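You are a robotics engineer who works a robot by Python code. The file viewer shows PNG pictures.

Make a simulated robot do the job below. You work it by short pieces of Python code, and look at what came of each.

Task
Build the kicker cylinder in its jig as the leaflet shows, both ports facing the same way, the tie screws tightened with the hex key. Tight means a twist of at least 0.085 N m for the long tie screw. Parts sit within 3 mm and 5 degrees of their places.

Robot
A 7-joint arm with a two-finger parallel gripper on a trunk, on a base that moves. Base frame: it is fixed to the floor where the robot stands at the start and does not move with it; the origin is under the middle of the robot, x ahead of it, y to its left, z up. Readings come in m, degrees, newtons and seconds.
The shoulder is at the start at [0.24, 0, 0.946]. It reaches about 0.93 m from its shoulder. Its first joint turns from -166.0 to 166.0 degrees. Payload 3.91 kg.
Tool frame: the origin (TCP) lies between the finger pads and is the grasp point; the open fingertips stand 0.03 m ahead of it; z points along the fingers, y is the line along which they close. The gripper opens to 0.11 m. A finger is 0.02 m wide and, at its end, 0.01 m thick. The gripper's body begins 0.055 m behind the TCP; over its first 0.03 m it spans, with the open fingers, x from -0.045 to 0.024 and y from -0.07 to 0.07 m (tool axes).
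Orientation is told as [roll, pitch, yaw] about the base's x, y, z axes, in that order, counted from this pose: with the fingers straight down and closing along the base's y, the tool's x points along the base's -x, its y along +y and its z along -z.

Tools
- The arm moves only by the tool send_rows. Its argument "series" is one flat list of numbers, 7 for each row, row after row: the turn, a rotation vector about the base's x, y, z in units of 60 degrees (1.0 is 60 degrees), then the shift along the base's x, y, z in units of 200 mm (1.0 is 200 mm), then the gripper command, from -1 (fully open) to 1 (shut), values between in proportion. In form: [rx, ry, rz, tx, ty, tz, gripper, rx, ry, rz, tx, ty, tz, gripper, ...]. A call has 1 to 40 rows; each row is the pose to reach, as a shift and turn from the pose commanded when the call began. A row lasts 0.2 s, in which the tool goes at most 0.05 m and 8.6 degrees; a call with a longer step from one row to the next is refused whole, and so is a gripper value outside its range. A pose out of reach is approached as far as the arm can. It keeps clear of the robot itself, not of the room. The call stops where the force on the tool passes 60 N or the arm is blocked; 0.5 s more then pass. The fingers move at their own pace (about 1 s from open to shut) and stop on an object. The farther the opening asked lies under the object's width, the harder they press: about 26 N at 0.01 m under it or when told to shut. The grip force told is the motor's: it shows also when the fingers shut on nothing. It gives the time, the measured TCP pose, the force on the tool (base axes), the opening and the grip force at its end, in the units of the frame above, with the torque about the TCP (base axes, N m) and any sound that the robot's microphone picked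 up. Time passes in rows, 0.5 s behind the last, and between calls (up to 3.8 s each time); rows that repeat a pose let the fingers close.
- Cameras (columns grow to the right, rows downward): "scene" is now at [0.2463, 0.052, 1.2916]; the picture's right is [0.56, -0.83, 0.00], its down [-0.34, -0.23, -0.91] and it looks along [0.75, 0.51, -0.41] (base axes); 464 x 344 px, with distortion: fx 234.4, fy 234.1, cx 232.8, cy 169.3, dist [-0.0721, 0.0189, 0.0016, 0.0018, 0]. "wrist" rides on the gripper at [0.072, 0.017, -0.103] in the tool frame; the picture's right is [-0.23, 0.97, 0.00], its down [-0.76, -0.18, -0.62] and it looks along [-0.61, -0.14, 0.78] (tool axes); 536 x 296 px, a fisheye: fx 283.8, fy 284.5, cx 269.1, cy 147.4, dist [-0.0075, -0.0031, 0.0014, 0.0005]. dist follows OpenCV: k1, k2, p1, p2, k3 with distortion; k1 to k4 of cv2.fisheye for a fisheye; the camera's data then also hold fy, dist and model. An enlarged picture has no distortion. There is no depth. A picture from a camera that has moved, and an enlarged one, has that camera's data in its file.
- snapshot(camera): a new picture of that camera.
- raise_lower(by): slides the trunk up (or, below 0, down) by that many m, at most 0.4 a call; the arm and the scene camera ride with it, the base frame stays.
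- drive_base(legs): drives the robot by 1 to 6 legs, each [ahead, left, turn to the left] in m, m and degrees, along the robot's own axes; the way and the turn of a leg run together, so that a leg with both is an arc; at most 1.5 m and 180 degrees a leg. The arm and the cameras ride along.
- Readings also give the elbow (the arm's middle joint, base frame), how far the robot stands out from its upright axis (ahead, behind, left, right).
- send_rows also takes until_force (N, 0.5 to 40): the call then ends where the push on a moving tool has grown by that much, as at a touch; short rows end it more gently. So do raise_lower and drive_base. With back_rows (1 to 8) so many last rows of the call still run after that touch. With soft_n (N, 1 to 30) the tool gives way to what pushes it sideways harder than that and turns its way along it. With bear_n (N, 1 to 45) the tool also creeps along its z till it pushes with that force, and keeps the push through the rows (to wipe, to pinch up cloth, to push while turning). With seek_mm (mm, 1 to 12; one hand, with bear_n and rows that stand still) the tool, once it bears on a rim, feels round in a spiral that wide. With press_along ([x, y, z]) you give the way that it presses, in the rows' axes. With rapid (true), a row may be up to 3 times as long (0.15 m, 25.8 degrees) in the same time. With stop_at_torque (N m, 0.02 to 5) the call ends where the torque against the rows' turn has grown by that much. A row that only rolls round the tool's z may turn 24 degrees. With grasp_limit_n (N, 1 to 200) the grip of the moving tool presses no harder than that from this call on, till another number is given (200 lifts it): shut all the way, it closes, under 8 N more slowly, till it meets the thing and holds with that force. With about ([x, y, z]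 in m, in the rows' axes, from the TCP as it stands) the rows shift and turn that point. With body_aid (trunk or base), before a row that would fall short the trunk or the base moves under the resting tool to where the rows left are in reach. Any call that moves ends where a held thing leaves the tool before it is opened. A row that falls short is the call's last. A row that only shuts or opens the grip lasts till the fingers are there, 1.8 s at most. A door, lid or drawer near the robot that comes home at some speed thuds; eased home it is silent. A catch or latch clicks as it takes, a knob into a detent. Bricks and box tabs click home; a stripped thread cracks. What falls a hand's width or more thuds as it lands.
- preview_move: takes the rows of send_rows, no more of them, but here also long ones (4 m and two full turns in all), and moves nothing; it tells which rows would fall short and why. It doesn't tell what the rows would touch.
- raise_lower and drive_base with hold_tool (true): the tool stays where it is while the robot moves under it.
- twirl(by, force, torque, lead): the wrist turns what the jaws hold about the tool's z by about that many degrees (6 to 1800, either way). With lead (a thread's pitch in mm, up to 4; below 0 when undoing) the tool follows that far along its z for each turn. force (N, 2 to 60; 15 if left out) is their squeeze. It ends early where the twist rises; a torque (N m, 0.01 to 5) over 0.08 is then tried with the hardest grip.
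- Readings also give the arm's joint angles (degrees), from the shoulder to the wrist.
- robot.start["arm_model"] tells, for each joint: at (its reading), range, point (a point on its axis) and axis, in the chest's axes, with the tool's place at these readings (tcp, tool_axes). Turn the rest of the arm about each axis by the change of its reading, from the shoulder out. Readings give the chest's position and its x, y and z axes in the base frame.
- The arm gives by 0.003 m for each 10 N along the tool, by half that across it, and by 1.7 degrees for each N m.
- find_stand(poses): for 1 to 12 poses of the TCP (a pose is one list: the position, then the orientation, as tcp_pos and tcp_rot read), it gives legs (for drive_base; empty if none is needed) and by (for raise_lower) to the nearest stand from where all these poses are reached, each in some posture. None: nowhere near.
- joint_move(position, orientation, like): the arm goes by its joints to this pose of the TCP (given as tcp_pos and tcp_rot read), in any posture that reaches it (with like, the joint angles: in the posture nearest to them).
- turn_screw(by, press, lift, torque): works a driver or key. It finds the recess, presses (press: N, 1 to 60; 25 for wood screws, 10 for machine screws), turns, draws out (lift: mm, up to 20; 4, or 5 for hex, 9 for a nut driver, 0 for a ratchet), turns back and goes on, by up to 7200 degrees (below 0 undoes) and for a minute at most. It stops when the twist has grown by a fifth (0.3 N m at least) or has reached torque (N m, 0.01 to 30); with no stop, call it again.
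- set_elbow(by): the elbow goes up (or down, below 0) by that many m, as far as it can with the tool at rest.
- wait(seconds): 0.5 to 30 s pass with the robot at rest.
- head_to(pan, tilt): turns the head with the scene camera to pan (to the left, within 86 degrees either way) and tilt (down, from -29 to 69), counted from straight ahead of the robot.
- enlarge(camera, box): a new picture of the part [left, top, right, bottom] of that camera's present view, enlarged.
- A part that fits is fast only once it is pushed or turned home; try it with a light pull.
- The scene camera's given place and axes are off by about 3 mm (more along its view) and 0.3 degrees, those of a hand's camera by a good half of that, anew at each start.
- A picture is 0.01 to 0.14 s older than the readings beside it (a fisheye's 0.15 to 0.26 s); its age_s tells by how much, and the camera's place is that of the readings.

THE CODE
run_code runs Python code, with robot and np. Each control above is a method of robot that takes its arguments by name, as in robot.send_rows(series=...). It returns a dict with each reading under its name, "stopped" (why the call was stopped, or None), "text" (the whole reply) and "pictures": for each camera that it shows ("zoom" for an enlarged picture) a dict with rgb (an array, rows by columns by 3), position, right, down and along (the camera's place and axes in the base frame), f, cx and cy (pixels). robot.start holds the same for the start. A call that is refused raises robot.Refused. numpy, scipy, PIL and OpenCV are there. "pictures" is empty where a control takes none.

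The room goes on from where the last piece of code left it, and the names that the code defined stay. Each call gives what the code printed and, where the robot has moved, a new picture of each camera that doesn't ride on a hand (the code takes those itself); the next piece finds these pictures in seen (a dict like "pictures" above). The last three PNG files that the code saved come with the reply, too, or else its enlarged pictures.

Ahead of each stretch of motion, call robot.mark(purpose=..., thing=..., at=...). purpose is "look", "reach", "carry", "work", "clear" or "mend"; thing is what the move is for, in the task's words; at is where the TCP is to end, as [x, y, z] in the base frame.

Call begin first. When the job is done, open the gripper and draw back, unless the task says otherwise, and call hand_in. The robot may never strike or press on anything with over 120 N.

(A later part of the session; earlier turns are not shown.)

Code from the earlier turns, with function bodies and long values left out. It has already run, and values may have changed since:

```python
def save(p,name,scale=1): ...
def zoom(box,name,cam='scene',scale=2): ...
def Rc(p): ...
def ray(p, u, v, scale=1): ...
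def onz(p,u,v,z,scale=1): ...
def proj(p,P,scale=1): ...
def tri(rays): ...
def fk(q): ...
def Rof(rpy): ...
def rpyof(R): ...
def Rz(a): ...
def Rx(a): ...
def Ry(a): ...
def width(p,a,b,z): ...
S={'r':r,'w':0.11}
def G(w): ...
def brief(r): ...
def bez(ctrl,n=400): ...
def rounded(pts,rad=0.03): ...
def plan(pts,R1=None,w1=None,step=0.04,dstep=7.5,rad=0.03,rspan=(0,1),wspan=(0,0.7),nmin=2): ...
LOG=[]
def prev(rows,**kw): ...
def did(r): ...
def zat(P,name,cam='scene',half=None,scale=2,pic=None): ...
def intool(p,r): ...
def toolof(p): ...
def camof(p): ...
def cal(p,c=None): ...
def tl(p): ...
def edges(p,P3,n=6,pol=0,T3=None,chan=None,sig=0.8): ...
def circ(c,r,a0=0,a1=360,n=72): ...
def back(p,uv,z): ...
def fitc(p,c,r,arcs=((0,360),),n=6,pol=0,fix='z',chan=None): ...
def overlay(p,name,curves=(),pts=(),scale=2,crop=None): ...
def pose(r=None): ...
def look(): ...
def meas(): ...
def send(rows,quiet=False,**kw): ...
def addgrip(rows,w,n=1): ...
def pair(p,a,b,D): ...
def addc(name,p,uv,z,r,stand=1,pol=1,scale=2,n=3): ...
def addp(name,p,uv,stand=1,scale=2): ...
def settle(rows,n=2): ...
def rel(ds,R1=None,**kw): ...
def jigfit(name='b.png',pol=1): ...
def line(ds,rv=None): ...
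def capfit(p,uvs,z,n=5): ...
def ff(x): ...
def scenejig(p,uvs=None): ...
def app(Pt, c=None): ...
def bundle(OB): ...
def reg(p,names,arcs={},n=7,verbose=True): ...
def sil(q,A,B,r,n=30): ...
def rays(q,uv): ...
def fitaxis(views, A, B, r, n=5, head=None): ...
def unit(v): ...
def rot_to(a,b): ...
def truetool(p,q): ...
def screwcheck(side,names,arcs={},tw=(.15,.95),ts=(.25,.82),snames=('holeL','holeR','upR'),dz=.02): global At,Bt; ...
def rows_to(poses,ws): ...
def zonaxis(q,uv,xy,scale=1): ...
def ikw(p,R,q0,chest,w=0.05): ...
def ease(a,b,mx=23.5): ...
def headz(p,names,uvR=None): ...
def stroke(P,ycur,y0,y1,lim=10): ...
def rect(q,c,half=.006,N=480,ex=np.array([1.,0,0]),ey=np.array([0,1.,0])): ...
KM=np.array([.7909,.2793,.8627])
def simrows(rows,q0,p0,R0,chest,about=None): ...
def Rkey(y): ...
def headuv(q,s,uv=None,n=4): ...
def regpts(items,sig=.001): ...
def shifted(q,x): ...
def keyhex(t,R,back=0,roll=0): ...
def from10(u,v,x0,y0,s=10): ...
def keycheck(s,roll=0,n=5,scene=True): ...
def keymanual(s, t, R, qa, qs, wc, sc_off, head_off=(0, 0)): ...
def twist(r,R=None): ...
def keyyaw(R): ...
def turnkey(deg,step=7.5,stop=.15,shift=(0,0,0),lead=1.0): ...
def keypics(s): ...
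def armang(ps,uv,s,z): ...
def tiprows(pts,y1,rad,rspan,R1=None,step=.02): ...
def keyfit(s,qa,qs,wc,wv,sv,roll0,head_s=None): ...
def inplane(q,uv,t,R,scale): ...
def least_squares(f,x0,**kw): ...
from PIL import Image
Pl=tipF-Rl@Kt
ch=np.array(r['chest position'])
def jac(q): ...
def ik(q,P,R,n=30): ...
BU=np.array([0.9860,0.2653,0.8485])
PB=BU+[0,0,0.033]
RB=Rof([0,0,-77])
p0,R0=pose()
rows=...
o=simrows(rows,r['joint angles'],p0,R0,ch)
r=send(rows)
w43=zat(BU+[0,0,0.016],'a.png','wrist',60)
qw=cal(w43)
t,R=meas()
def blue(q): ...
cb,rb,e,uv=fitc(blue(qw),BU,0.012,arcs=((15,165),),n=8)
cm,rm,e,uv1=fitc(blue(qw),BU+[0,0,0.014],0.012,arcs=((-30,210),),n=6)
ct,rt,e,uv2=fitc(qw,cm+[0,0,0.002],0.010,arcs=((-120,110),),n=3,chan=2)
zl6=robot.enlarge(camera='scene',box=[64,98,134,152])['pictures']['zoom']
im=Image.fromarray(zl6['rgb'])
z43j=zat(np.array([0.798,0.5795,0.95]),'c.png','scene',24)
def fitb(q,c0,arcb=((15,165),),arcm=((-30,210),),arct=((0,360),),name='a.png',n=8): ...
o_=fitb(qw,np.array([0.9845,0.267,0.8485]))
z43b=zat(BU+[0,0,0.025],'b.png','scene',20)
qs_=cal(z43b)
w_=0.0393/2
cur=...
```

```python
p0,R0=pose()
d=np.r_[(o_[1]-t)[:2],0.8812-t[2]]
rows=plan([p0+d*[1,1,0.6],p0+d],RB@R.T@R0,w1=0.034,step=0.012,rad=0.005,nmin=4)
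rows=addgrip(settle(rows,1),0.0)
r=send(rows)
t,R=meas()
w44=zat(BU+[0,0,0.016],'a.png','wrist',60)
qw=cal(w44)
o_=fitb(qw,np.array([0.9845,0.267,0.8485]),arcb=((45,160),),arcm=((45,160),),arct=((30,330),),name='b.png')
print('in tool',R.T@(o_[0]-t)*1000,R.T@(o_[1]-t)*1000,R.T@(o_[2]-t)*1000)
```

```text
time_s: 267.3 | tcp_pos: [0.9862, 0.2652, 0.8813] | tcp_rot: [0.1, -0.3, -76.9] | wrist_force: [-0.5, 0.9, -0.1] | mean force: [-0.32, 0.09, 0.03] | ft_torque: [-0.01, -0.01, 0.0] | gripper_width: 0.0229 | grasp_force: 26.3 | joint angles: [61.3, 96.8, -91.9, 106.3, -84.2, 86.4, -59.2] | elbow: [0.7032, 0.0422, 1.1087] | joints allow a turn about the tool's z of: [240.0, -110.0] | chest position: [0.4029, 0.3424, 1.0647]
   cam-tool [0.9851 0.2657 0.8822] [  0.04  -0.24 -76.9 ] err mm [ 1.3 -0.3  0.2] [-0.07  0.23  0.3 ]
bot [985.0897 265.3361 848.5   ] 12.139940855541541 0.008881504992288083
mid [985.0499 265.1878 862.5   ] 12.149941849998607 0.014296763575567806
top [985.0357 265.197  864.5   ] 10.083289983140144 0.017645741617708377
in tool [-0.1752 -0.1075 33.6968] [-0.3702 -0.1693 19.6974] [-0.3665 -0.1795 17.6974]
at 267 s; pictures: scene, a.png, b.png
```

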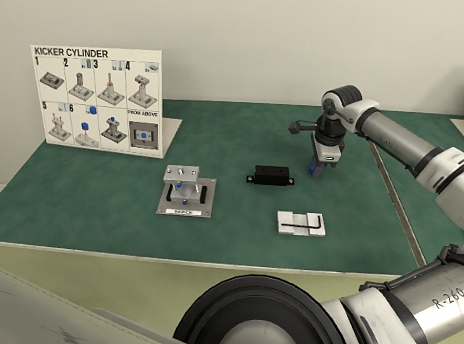

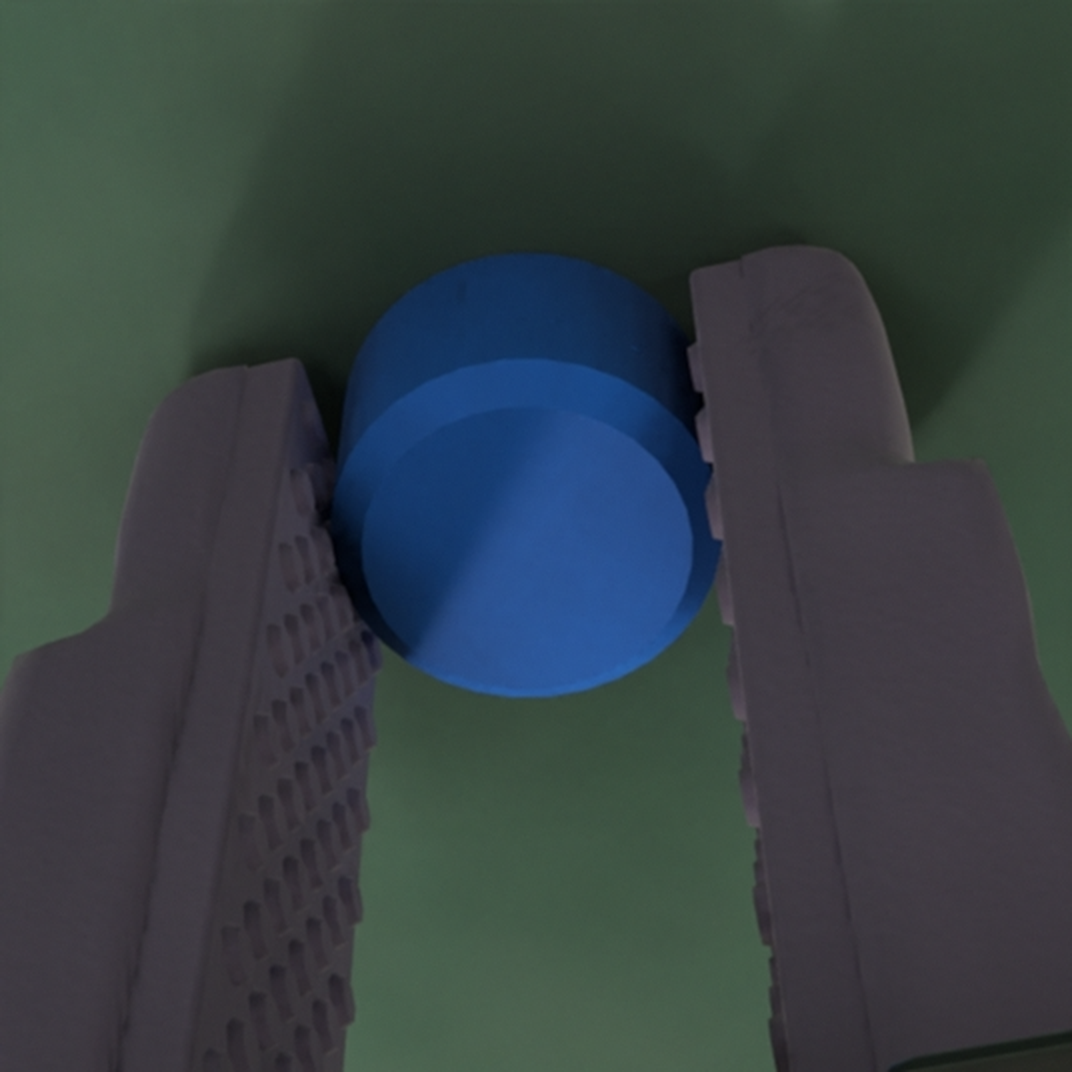

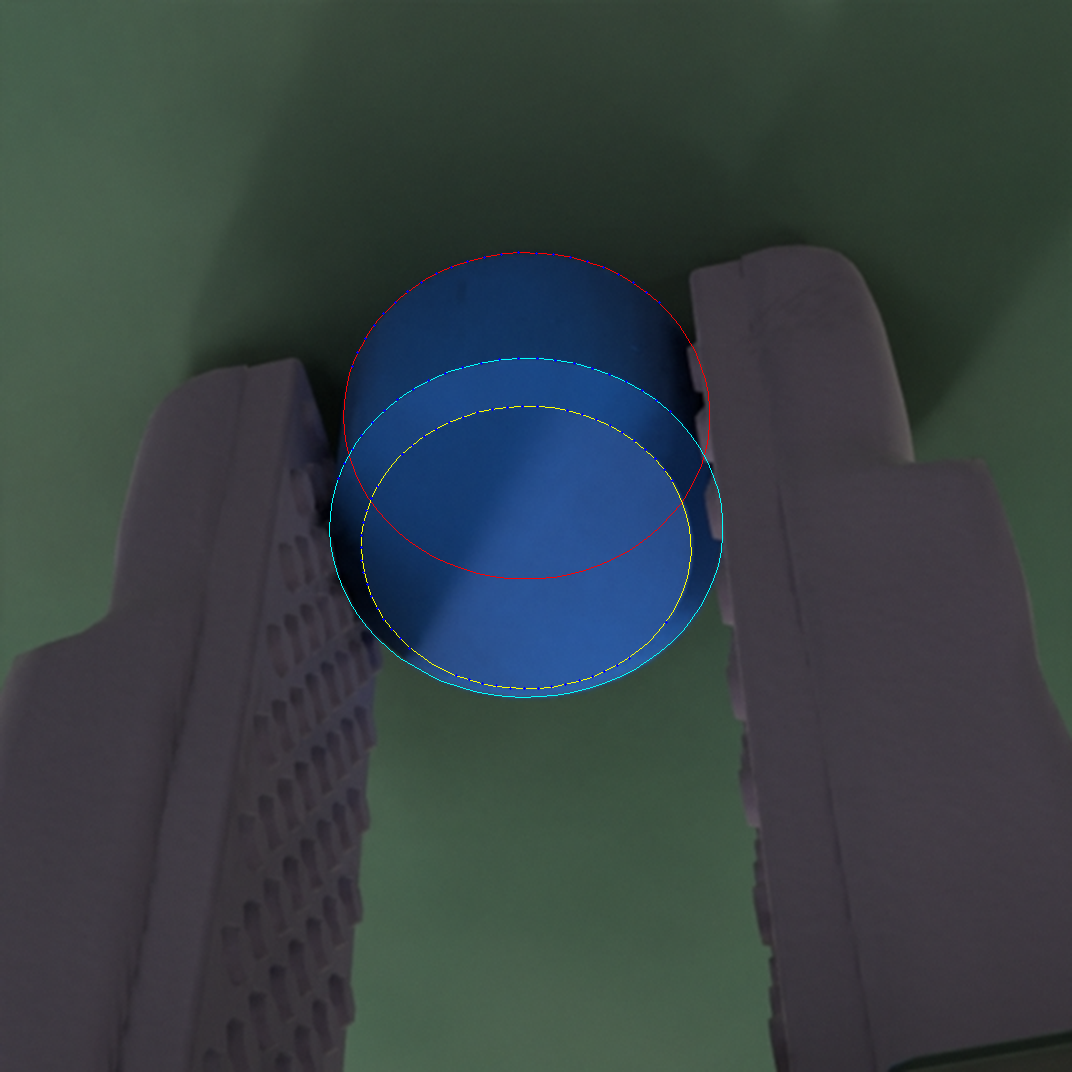

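```python
qj=cal(z43j)
c0=onz(qj,449,232,0.9723,2);print(c0)
cr,rr,e,uv=fitc(qj,c0,0.0048,n=3);print('rod top',cr*1000,rr*1000,e)
hL,rL,e,uvL=fitc(qj,onz(qj,233,291,0.9582,2),0.0048,n=3);print('L',hL*1000,rL*1000,e)
hR,rR,e,uvR=fitc(qj,onz(qj,706,318,0.9582,2),0.0048,n=3);print('R',hR*1000,rR*1000,e)
hc,rc,e,uvc=fitc(qj,onz(qj,473,341,0.9522,2),0.0065,arcs=((140,300),),n=3,pol=1);print('hole',hc*1000,rc*1000,e)
CC=np.array([onz(qj,u,v,0.9522,2) for u,v in[(122,464),(214,190),(811,225),(749,505)]]);print(CC*1000,CC.mean(0)*1000)
overlay(qj,'c.png',[circ(cr,rr),circ(hL,rL),circ(hR,rR),circ(hc,rc)])
ROD=np.array([cr[0],cr[1],0.9723])
assert np.linalg.norm(ROD-[0.798,0.5795,0.9723])<0.003
p0,R0=pose()
PR=ROD+[0,0,0.033+0.007]
rows=settle(plan([p0+[0,0,0.09],PR+[0.02,-0.035,0.032],PR+[0,0,0.016],PR],RB,step=0.04,rad=0.04))
o=simrows(rows,r['joint angles'],p0,R0,ch);print(len(rows),o[-1][0].round(),o[-1][1])
robot.mark(purpose='carry',thing='bumper',at=[float(x) for x in PR-[0,0,0.007]])
r=send(rows)
w45=zat(ROD+[0,0.005,0.0],'a.png','wrist',85)
z45=zat(ROD,'b.png','scene',24)
```

```text
[0.798  0.579  0.9723]
rod top [797.9843 579.464  972.3   ] 4.8079813531967455 0.030523982434447778
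L [791.78   607.7021 958.2   ] 4.910047437105893 0.08069820300960796
R [805.0343 551.3167 958.2   ] 4.833048274677236 0.06919395467847511
hole [797.3985 579.1969 952.2   ] 6.448979536392928 0.01612145486324778
[[767.7976 611.1492 952.2   ]
 [810.089  620.9925 952.2   ]
 [827.1572 547.2818 952.2   ]
 [784.5286 537.378  952.2   ]] [797.3931 579.2004 952.2   ]
17 [ 28. 118. -79. 122. -61.  84.  -9.] [0.795  0.2184 1.239 ]
time_s: 270.8 | tcp_pos: [0.7981, 0.5783, 1.0125] | tcp_rot: [-0.1, 0.2, -76.8] | wrist_force: [-0.6, 0.0, -0.2] | mean force: [0.15, 0.48, -0.21] | ft_torque: [0.01, 0.0, 0.0] | gripper_width: 0.0229 | grasp_force: 25.9 | joint angles: [26.2, 107.6, -74.4, 122.6, -66.5, 92.8, -4.4] | elbow: [0.8227, 0.2164, 1.1829] | joints allow a turn about the tool's z of: [180.0, -170.0] | chest position: [0.4029, 0.3409, 1.0655]
   cam-tool [0.7982 0.5786 1.0122] [ -0.24   0.29 -76.97] err mm [ 0.2 -0.9 -0.1] [0.23 0.3  0.03]
at 271 s; pictures: scene, c.png, a.png, b.png
```

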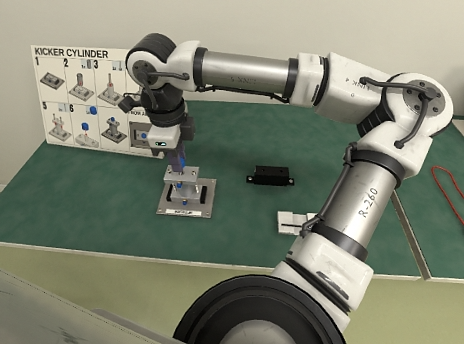

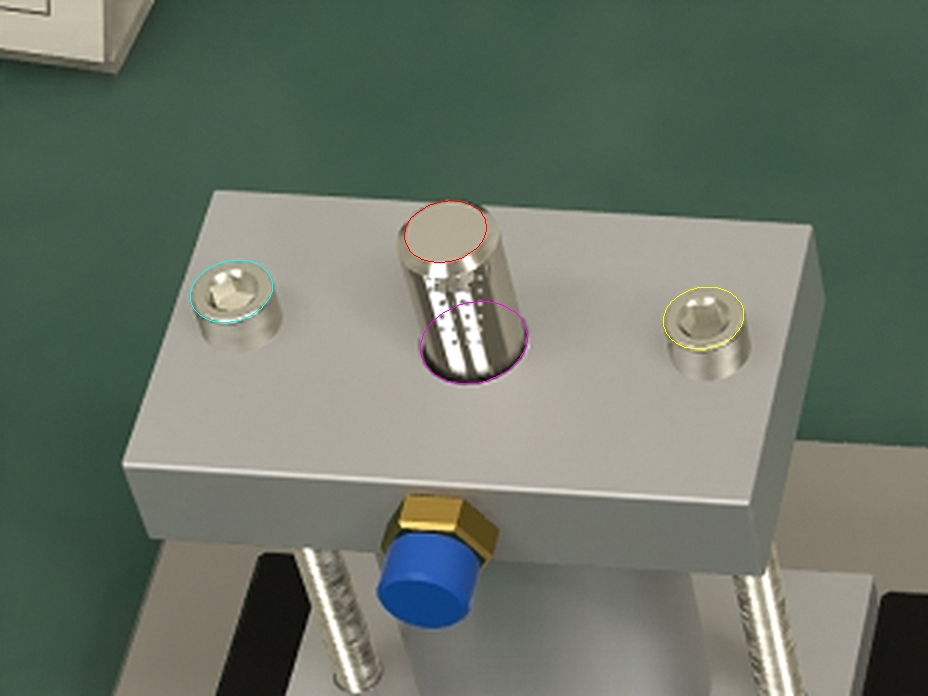

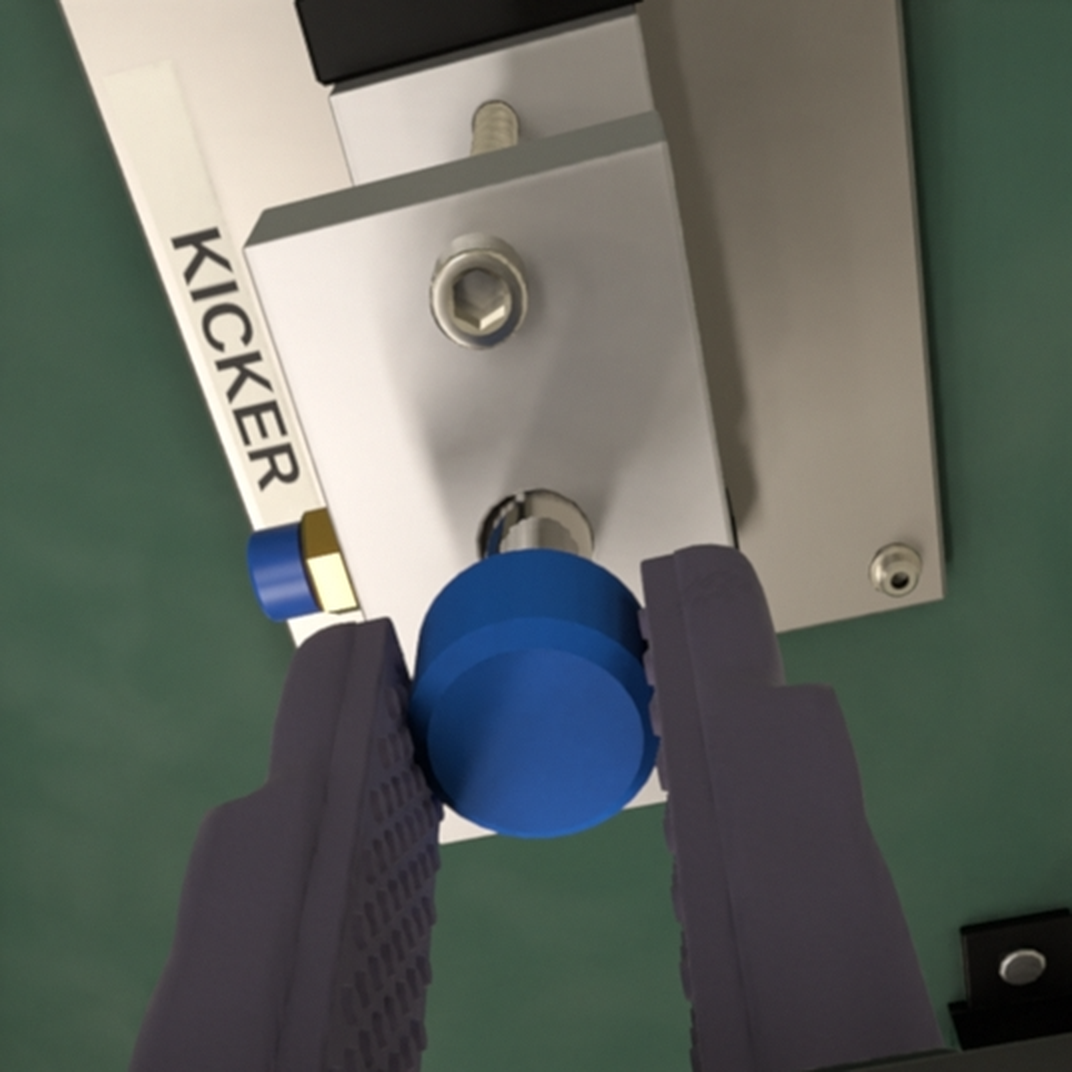

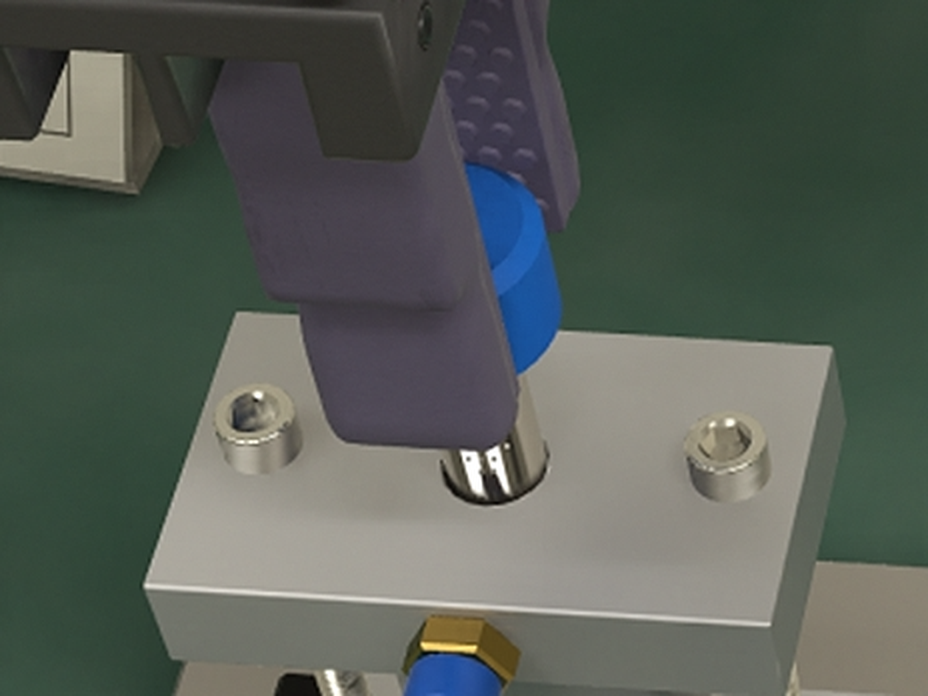

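```python
t,R=meas();qw=cal(w45)
def eline(q,a,b,z,n=3):
    A=onz(q,*a,z,2);B=onz(q,*b,z,2);uv=edges(q,np.linspace(A,B,20),n);return back(q,uv,z)
Rj=Rz(13.0)
for z in (0.9522,):
    near=eline(qw,(260,244),(650,145),z)@Rj;left=eline(qw,(252,270),(322,495),z)@Rj;right=eline(qw,(669,160),(730,530),z)@Rj
    far=np.vstack([eline(qw,(445,843),(485,835),z),eline(qw,(640,806),(660,802),z)])@Rj
    print('len',(np.median(near[:,1])-np.median(far[:,1]))*1000,'wid',(np.median(right[:,0])-np.median(left[:,0]))*1000)
    print('centre',Rj@np.array([(np.median(right[:,0])+np.median(left[:,0]))/2,(np.median(near[:,1])+np.median(far[:,1]))/2,z])*1000)
hw,rw_,e,uvh=fitc(qw,onz(qw,535,543,0.9522,2),0.0065,arcs=((10,190),),n=3,pol=1);print('hole',hw*1000,rw_*1000,e)
c0=t+R@np.array([0.0001,0,0.033])
ob=fitb(qw,c0,arcb=((45,160),),arcm=((45,160),),arct=((30,330),),name='a.png',n=3)
print('bumper - hole (wrist)',(ob[0]-hw)*1000,(ob[2]-hw)*1000)
qs_=cal(z45)
hs,rs,e,uvc=fitc(qs_,onz(qs_,495,462,0.9522,2),0.0065,arcs=((140,300),),n=3,pol=1);print('hole s',hs*1000,rs*1000,e)
cbs=hs+(ob[0]-hw)
bs,_,e,uvb=fitc(blue(qs_),cbs,0.012,arcs=((245,300),),n=6,fix='rz');print('bot s',(bs-hs)*1000,e)
ms,_,e,uvm=fitc(qs_,bs+[0,0,.014],0.012,arcs=((245,380),),n=4,fix='rz');print('mid s',(ms-hs)*1000,e)
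print('rod top - hole',(cr-hc)*1000)
overlay(qs_,'b.png',[circ(bs,.012),circ(ms,.012),circ(hs,rs),circ(hs+cr-hc,.006)],[uvb,uvm])
```

```text
len 76.04181709679293 wid 43.609914301761535
centre [798.0519 579.2701 952.2   ]
hole [797.9194 578.9368 952.2   ] 6.805642779375778 0.030243765544149016
bot [797.886  579.0556 979.2014] 11.823426842863586 0.021653413598079346
mid [797.9784 578.5348 993.2014] 12.190933117528276 0.01423802447225904
top [798.094  578.2967 995.2014] 10.321127123415131 0.0902031484161566
bumper - hole (wrist) [-0.0334  0.1188 27.0014] [ 0.1746 -0.6401 43.0014]
hole s [797.3739 579.0623 952.2   ] 6.478208221878114 0.02319988114605088
bot s [ 0.2915 -0.0558 27.0014] 0.007109339258718275
mid s [ 0.3087 -0.195  41.0014] 0.05163366742715059
rod top - hole [ 0.5859  0.2672 20.1   ]
at 271 s; pictures: a.png, b.png
```

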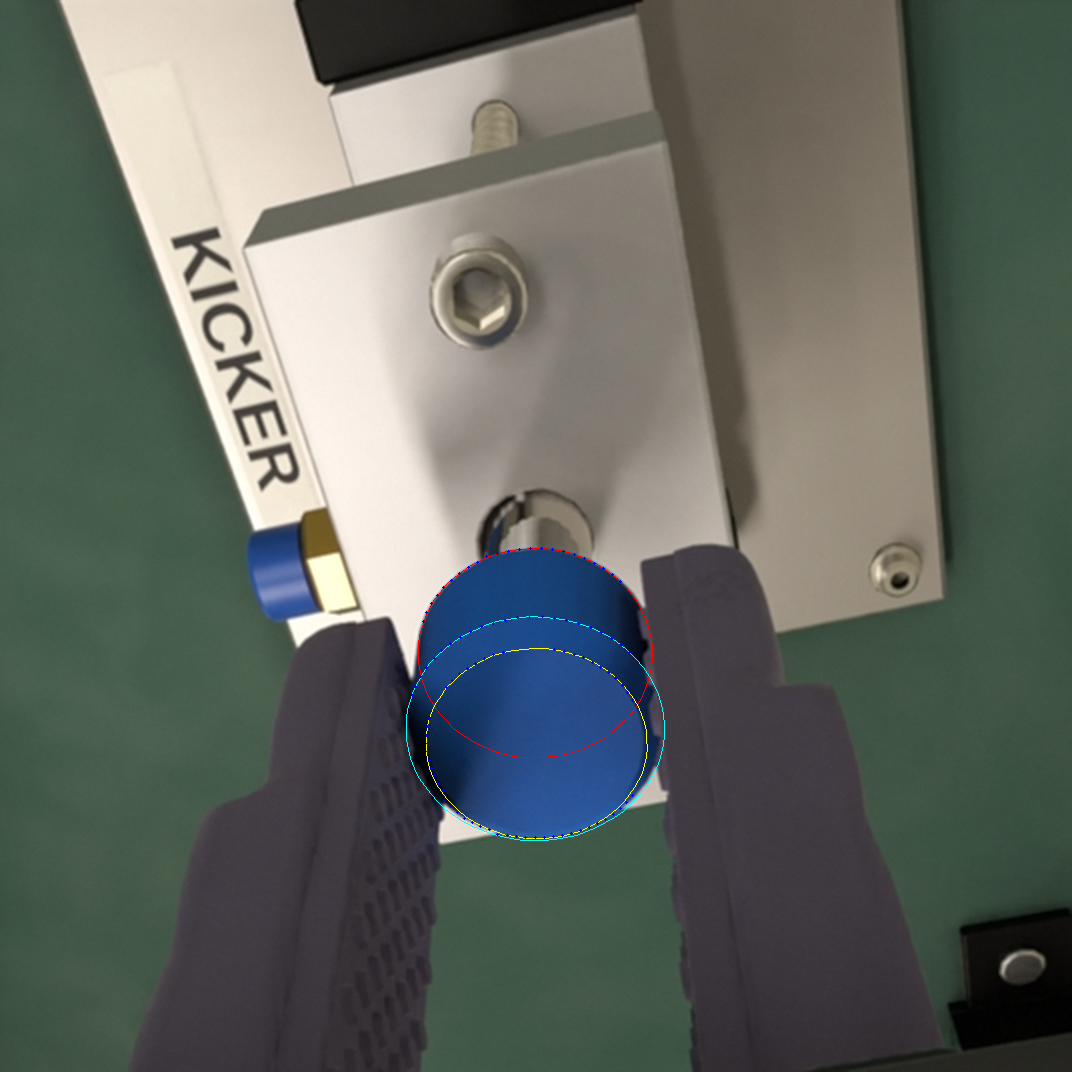

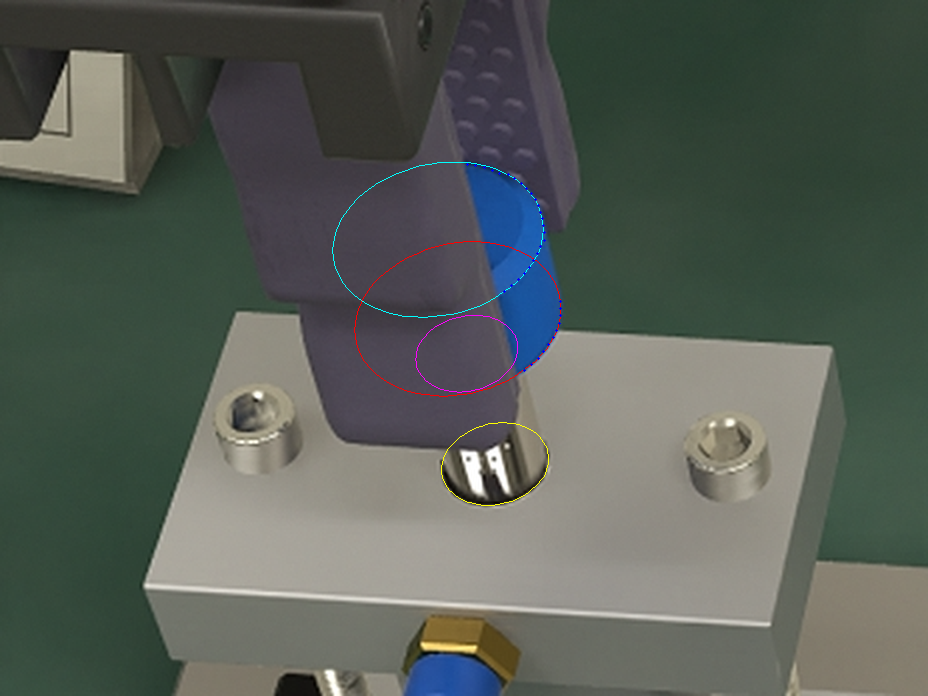

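```python
r=send(line([[0.35,0.5,-z] for z in (2.5,5,7,9,11,13,15,17,19,21,23)]),until_force=7)
print(r['text'][:400])
t,R=meas();print('bumper bottom z',t[2]-0.033,'depth on rod',(0.9723-(t[2]-0.033))*1000)
w46=zat(ROD+[0,0.005,0.0],'a.png','wrist',70)
z46=zat(ROD,'b.png','scene',24)
```

```text
time_s: 273.0 | tcp_pos: [0.7988, 0.5791, 1.0012] | tcp_rot: [-0.1, -0.1, -76.9] | wrist_force: [0.5, -1.3, -1.4] | ft_torque: [-0.05, -0.03, 0.01] | gripper_width: 0.0229 | grasp_force: 25.9 | joint angles: [25.9, 107.2, -75.8, 123.2, -67.7, 92.0, -4.0] | elbow: [0.8233, 0.2182, 1.18] | joints allow a turn about the tool's z of: [180.0, -170.0] | chest position: [0.4029, 0.3409, 1.0654] | stopped in row 8: the force on the tool changed by as much as was asked; the commanded pose now lies on the row's line, as far along as the tool got
   cam-tool [0.7977 0.5793 1.0011] [  0.    -0.08 -76.79] err mm [0. 0. 0.] [0. 0. 0.]
time_s: 273.0
tcp_pos: [0.7988, 0.5791, 1.0012]
tcp_rot: [-0.1, -0.1, -76.9]
wrist_force: [0.5, -1.3, -1.4]
ft_torque: [-0.05, -0.03, 0.01]
gripper_width: 0.0229
grasp_force: 25.9
joint angles: [25.9, 107.2, -75.8, 123.2, -67.7, 92.0, -4.0]
elbow: [0.8233, 0.2182, 1.18]
joints allow a turn about the tool's z of: [180.0, -170.0]
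trunk travel left (down, up): [-0.581, 0.102]
robot x, y, heading: [0.
bumper bottom z 0.9680943813611956 depth on rod 4.20561863880442
at 273 s; pictures: scene, a.png, b.png
```

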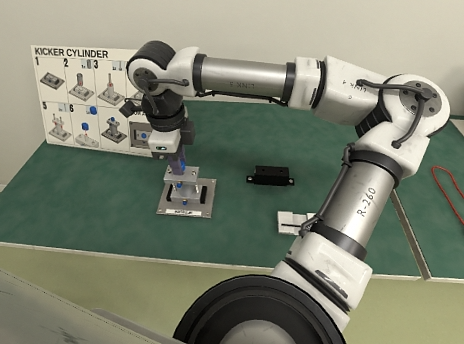

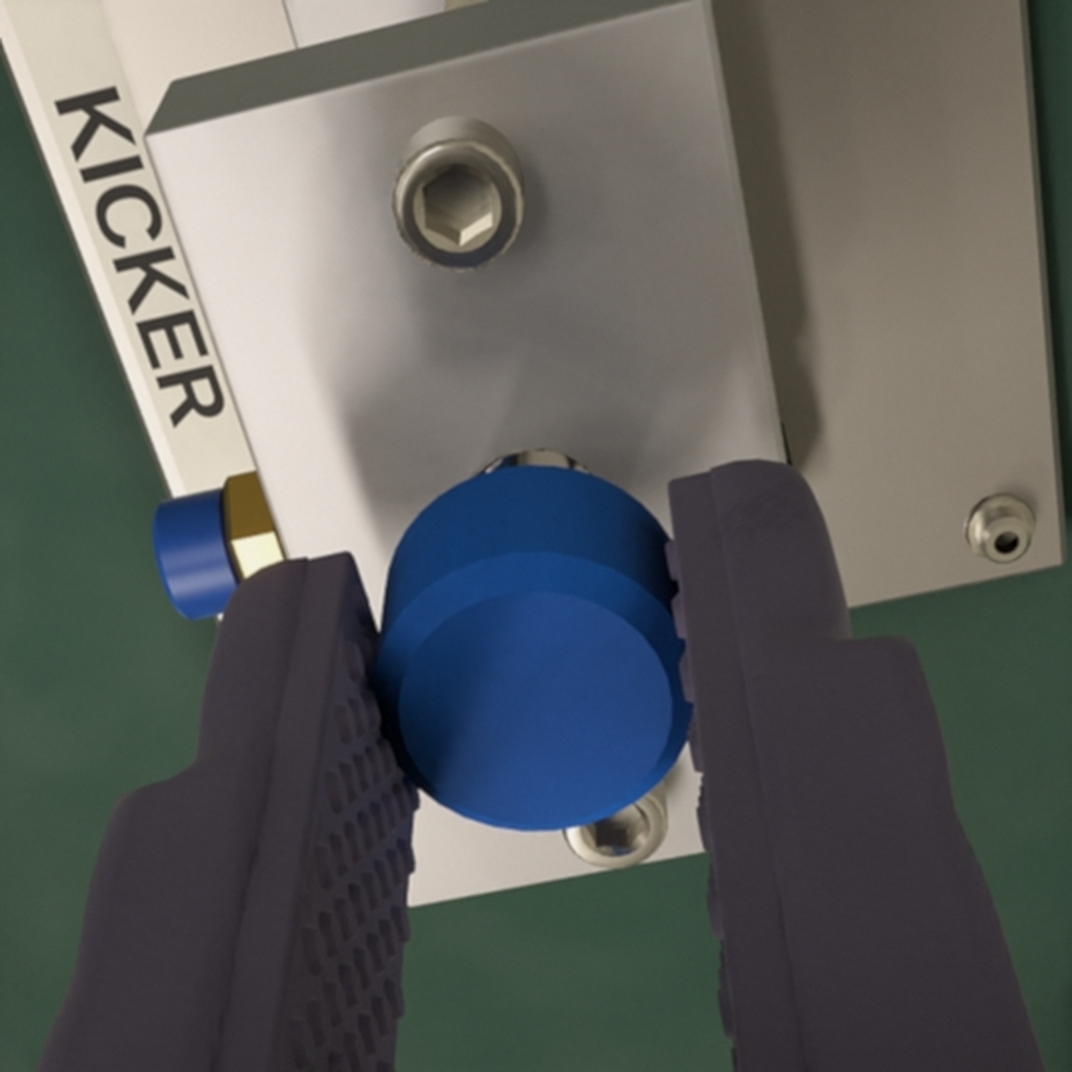

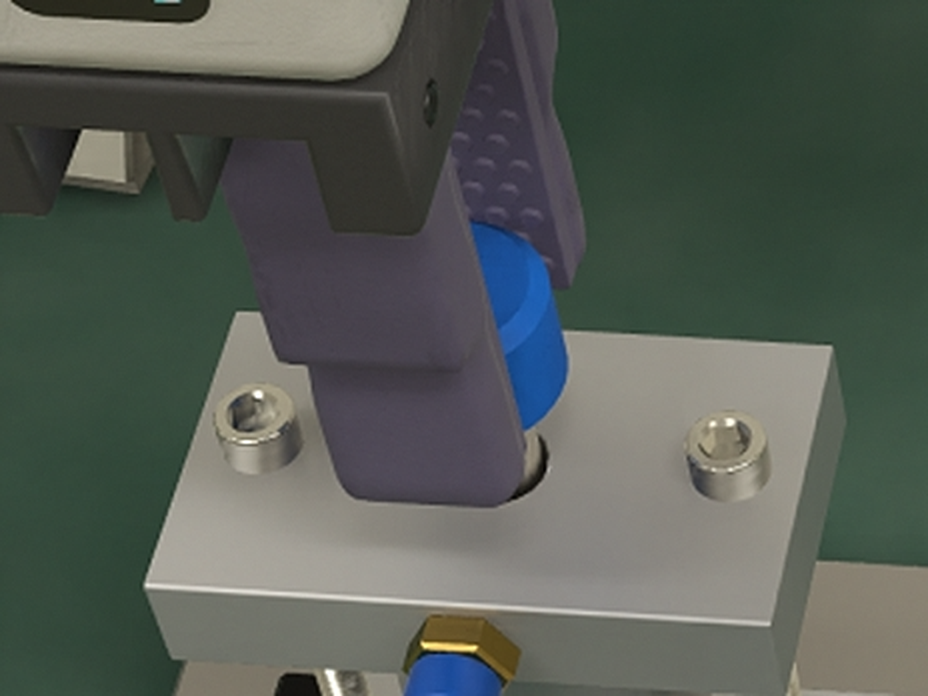

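```python
robot.mark(purpose='work',thing='bumper',at=[float(ROD[0]),float(ROD[1]),0.9955])
r=send(line([[0.1,-0.3,0]]*9),bear_n=25)
print(r['text'])
t,R=meas();print('bumper bottom z',t[2]-0.033,'depth on rod',(0.9723-(t[2]-0.033))*1000)
w47=zat(ROD+[0,0.005,0.0],'a.png','wrist',70)
z47=zat(ROD,'b.png','scene',24)
```

```text
time_s: 275.1 | tcp_pos: [0.7985, 0.5786, 0.9882] | tcp_rot: [0.1, 0.1, -76.9] | wrist_force: [1.3, -2.1, 19.0] | mean force: [0.65, -1.92, 16.45] | ft_torque: [0.01, -0.01, 0.05] | gripper_width: 0.0232 | grasp_force: 26.2 | joint angles: [25.8, 106.5, -77.3, 124.0, -69.4, 90.8, -3.7] | elbow: [0.8262, 0.2168, 1.1756] | joints allow a turn about the tool's z of: [180.0, -170.0] | chest position: [0.4035, 0.3415, 1.0656] | heard: snap
   cam-tool [0.7981 0.5805 0.989 ] [  0.16   0.11 -76.81] err mm [0. 0. 0.] [0. 0. 0.]
time_s: 275.1
tcp_pos: [0.7985, 0.5786, 0.9882]
tcp_rot: [0.1, 0.1, -76.9]
wrist_force: [1.3, -2.1, 19.0]
mean force: [0.65, -1.92, 16.45]
ft_torque: [0.01, -0.01, 0.05]
gripper_width: 0.0232
grasp_force: 26.2
joint angles: [25.8, 106.5, -77.3, 124.0, -69.4, 90.8, -3.7]
elbow: [0.8262, 0.2168, 1.1756]
joints allow a turn about the tool's z of: [180.0, -170.0]
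trunk travel left (down, up): [-0.581, 0.102]
robot x, y, heading: [0.2647, 0.3452, -0.6]
stands out: [0.63, 0.34, 0.342, 0.34]
chest position: [0.4035, 0.3415, 1.0656]
chest axes: [[0.9999, -0.0122, 0.0011], [0.0122, 0.9999, 0.0006], [-0.0011, -0.0006, 1.0]]
head pan, tilt: [18.0, 50.0]
heard: snap
bumper bottom z 0.9560202846853185 depth on rod 16.279715314681532
at 275 s; pictures: scene, a.png, b.png
```

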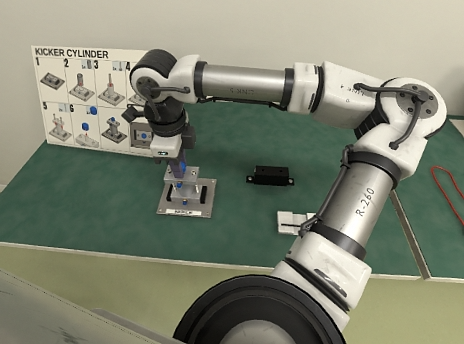

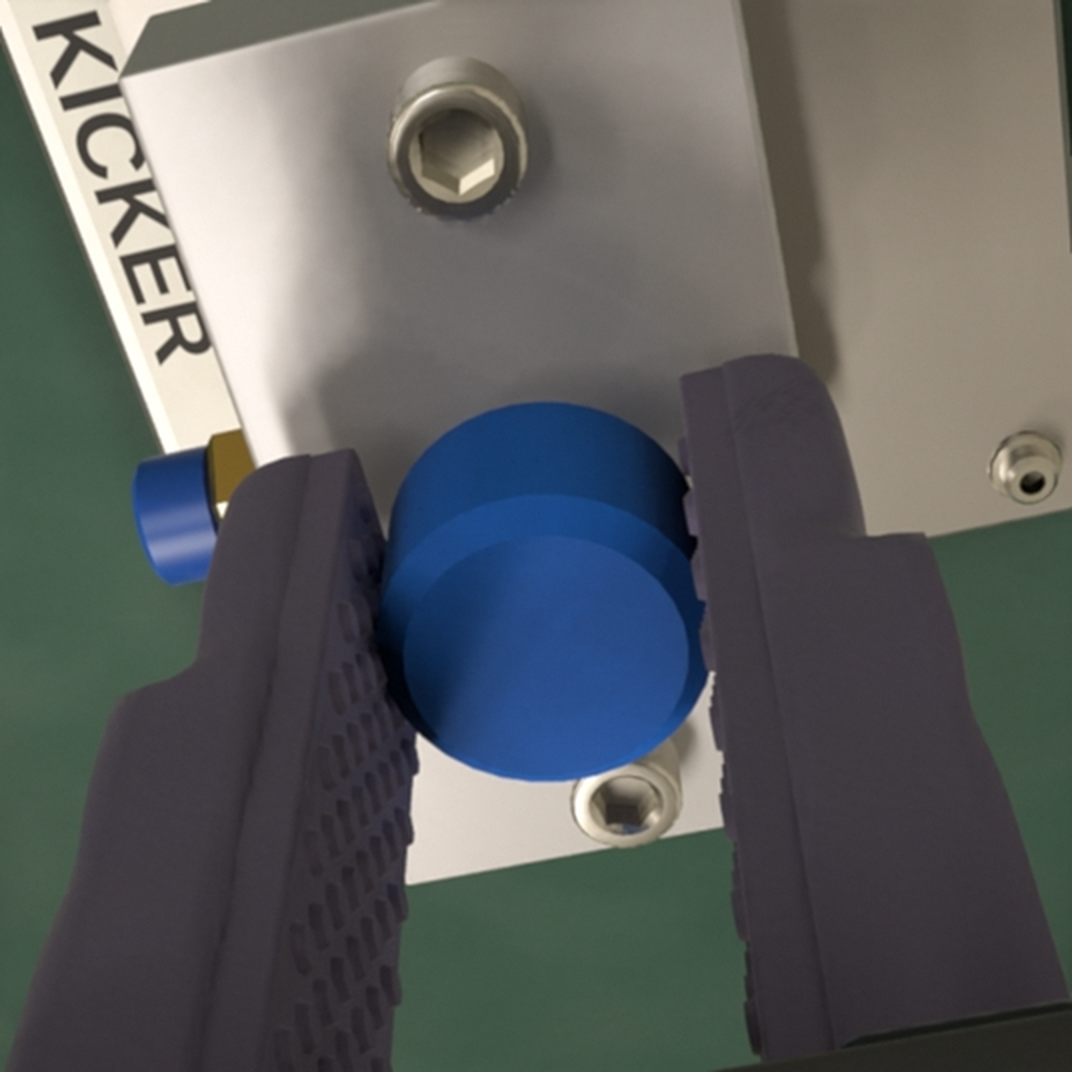

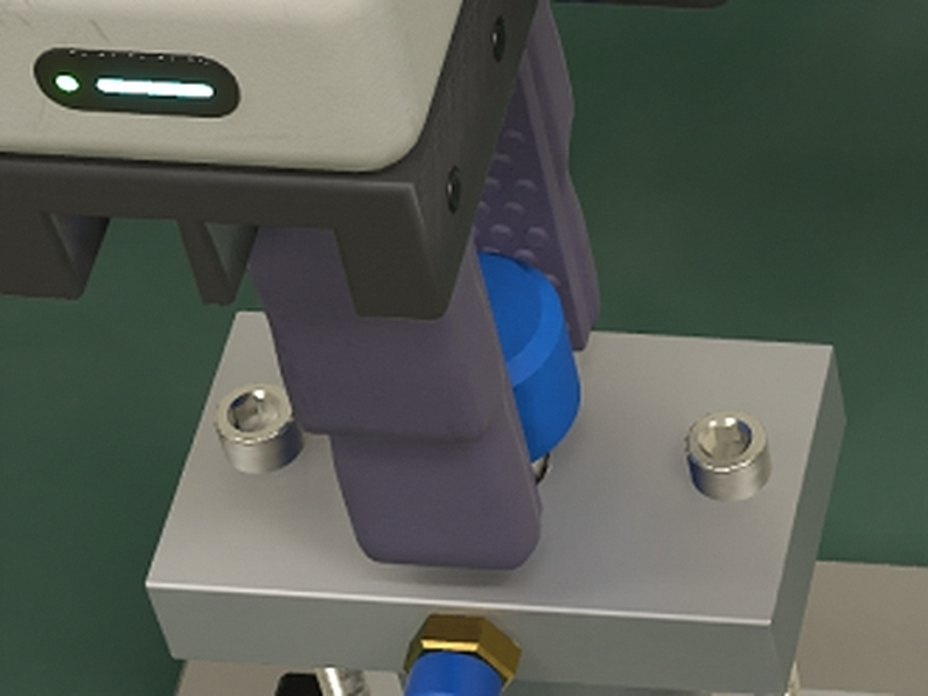

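```python
def bumper_h(z,name=None):
    q=cal(z);hs_=np.array([0.79737,0.57906,0.9522])
    # register on the cap's front right corner, then slide the bumper along the rod axis
    best=None
    for zb in np.arange(0.958,0.975,0.002):
        c=hs_+[0.2e-3,0.2e-3,zb-0.9522]
        try: b,_,e,uv=fitc(blue(q),c,0.012,arcs=((245,300),),n=6,fix='rz')
        except Exception: continue
        o=np.array(q['position']);d=b-o;s=((hs_[:2]+0.2e-3-o[:2])@d[:2])/(d[:2]@d[:2]);P=o+s*d
        if best is None or e<best[0]: best=(e,P)
    return best
for z in (z45,z46,z47): print(bumper_h(z))
for x in LOG:
    if 'mean force' in x and x['time_s']<75: print(x['time_s'],x['tcp_pos'],x['gripper_width'],x['mean force'])
r=send(line([[0,0,2.5],[0,0,5],[0,0,7.5],[0,0,7.5],[0,0,7.5]]))
z48=zat(ROD,'b.png','scene',24);print(bumper_h(z48))
w48=zat(ROD+[0,0.005,0.0],'a.png','wrist',70)
```

```text
(0.10032139088997014, array([0.7969, 0.5801, 0.9656]))
(0.006713268591883315, array([0.7972, 0.5798, 0.9691]))
(0.010181946838102446, array([0.7976, 0.5793, 0.9634]))
17.2 [0.7971, 0.5831, 0.9489] 0.0371 [0.11, -0.27, -0.66]
18.1 [0.7956, 0.5761, 0.9418] 0.0371 [0.32, 0.03, -0.37]
21.2 [0.7956, 0.5777, 0.9339] 0.0544 [0.18, 0.02, 0.09]
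23.5 [0.8564, 0.4627, 0.9673] 0.0335 [0.49, 0.14, -0.47]
27.1 [0.8016, 0.5756, 1.0362] 0.0112 [0.24, 0.31, -0.84]
31.5 [0.8019, 0.5798, 0.9725] 0.0112 [0.12, -0.59, 4.76]
32.7 [0.8019, 0.5798, 0.9725] 0.0302 [0.05, -0.28, -0.03]
36.2 [1.1551, 0.4999, 0.9142] 0.0968 [0.61, 0.08, -0.21]
41.1 [0.7998, 0.5786, 1.0142] 0.0754 [-0.08, -0.03, -1.29]
45.9 [0.7987, 0.5782, 0.9701] 0.0924 [0.6, 0.03, -0.13]
48.6 [0.9113, 0.4042, 0.9793] 0.0262 [-0.27, 0.03, -0.19]
53.2 [0.7916, 0.608, 1.0703] 0.0091 [0.48, 0.1, -0.34]
54.3 [0.7928, 0.606, 1.0607] 0.0091 [0.1, -0.2, -0.31]
55.0 [0.7893, 0.6075, 1.0608] 0.0091 [-0.11, -0.16, -0.94]
59.4 [0.7914, 0.6056, 0.9863] 0.0091 [0.84, 0.42, -0.22]
66.0 [0.7929, 0.6074, 0.985] 0.0087 [5.01, -0.17, -0.16]
67.4 [0.793, 0.6073, 0.985] 0.0147 [0.16, 0.01, -0.33]
70.0 [0.7909, 0.6079, 0.9827] 0.0147 [0.41, -0.57, -0.36]
time_s: 276.2 | tcp_pos: [0.7986, 0.5791, 0.9884] | tcp_rot: [-0.3, -0.1, -76.9] | wrist_force: [-1.4, -2.9, 1.3] | mean force: [-1.7, -2.64, 2.18] | ft_torque: [-0.03, 0.03, 0.01] | gripper_width: 0.0229 | grasp_force: 25.7 | joint angles: [25.6, 106.6, -77.3, 123.7, -69.0, 91.1, -3.7] | elbow: [0.8265, 0.2213, 1.176] | joints allow a turn about the tool's z of: [180.0, -170.0] | chest position: [0.403, 0.3417, 1.0655]
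   cam-tool [0.7993 0.5799 0.9892] [ -0.11  -0.09 -76.81] err mm [ 1.2 -0.7 -7.3] [-0.25  0.22  0.  ]
(0.00757625491944712, array([0.7974, 0.5796, 0.9639]))
at 276 s; pictures: scene, b.png, a.png
```

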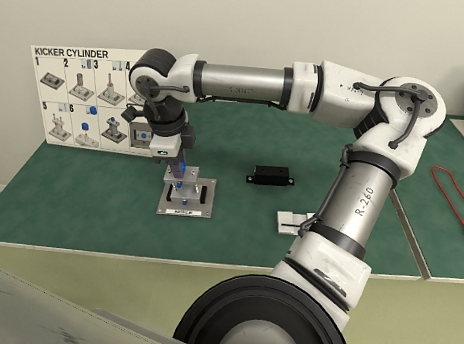

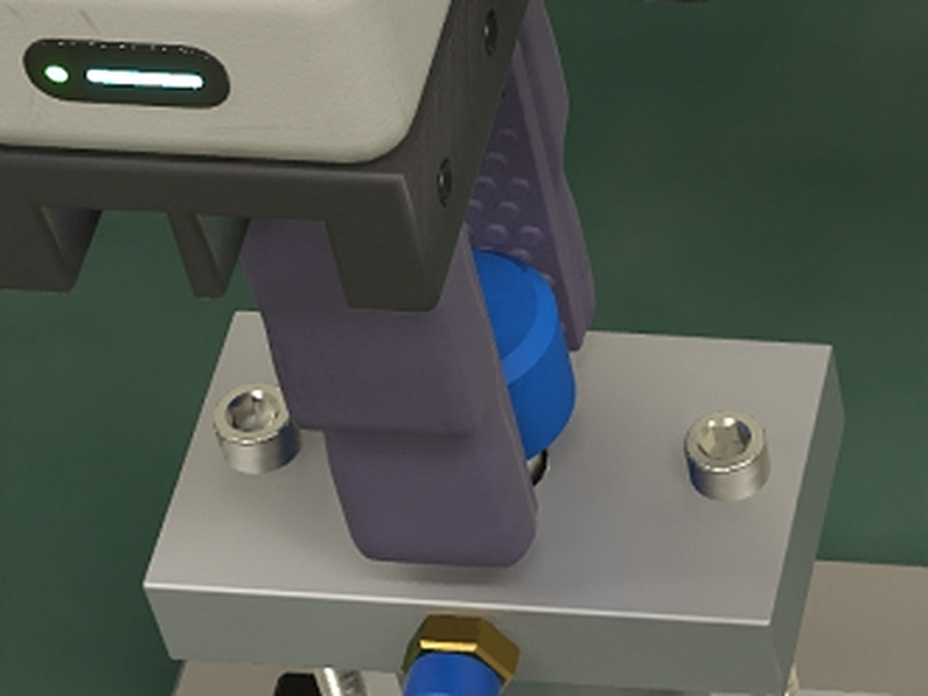

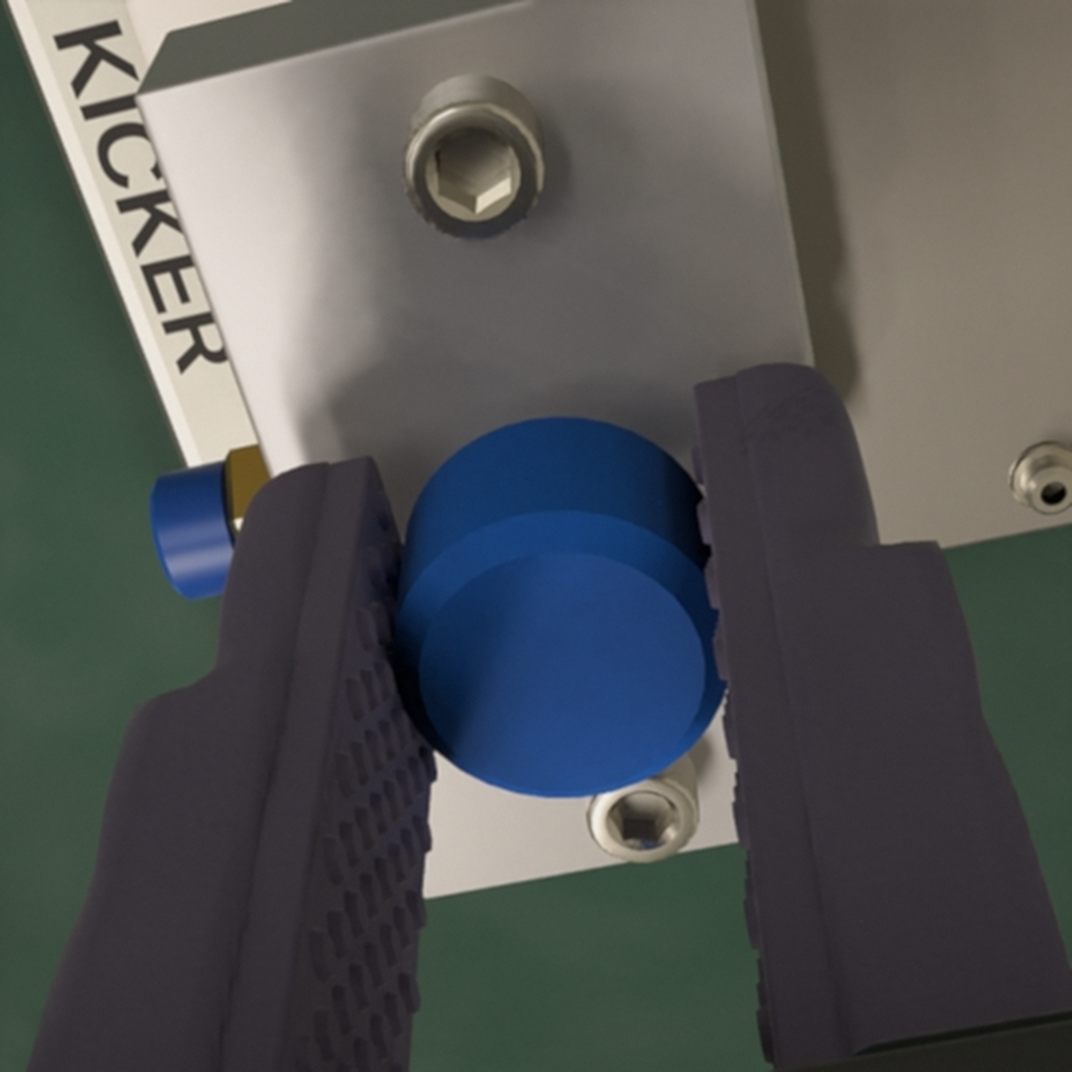

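```python
zl7=robot.enlarge(camera='scene',box=[96,113,132,145])['pictures']['zoom']
im=Image.fromarray(zl7['rgb']);print(im.size);im.resize((im.width*3,im.height*3),Image.LANCZOS).save('a.png')
zl8=robot.enlarge(camera='scene',box=[70,116,106,148])['pictures']['zoom']
im=Image.fromarray(zl8['rgb']);im.resize((im.width*3,im.height*3),Image.LANCZOS).save('b.png')
```

```text
(464, 348)
at 276 s; pictures: a.png, b.png
```

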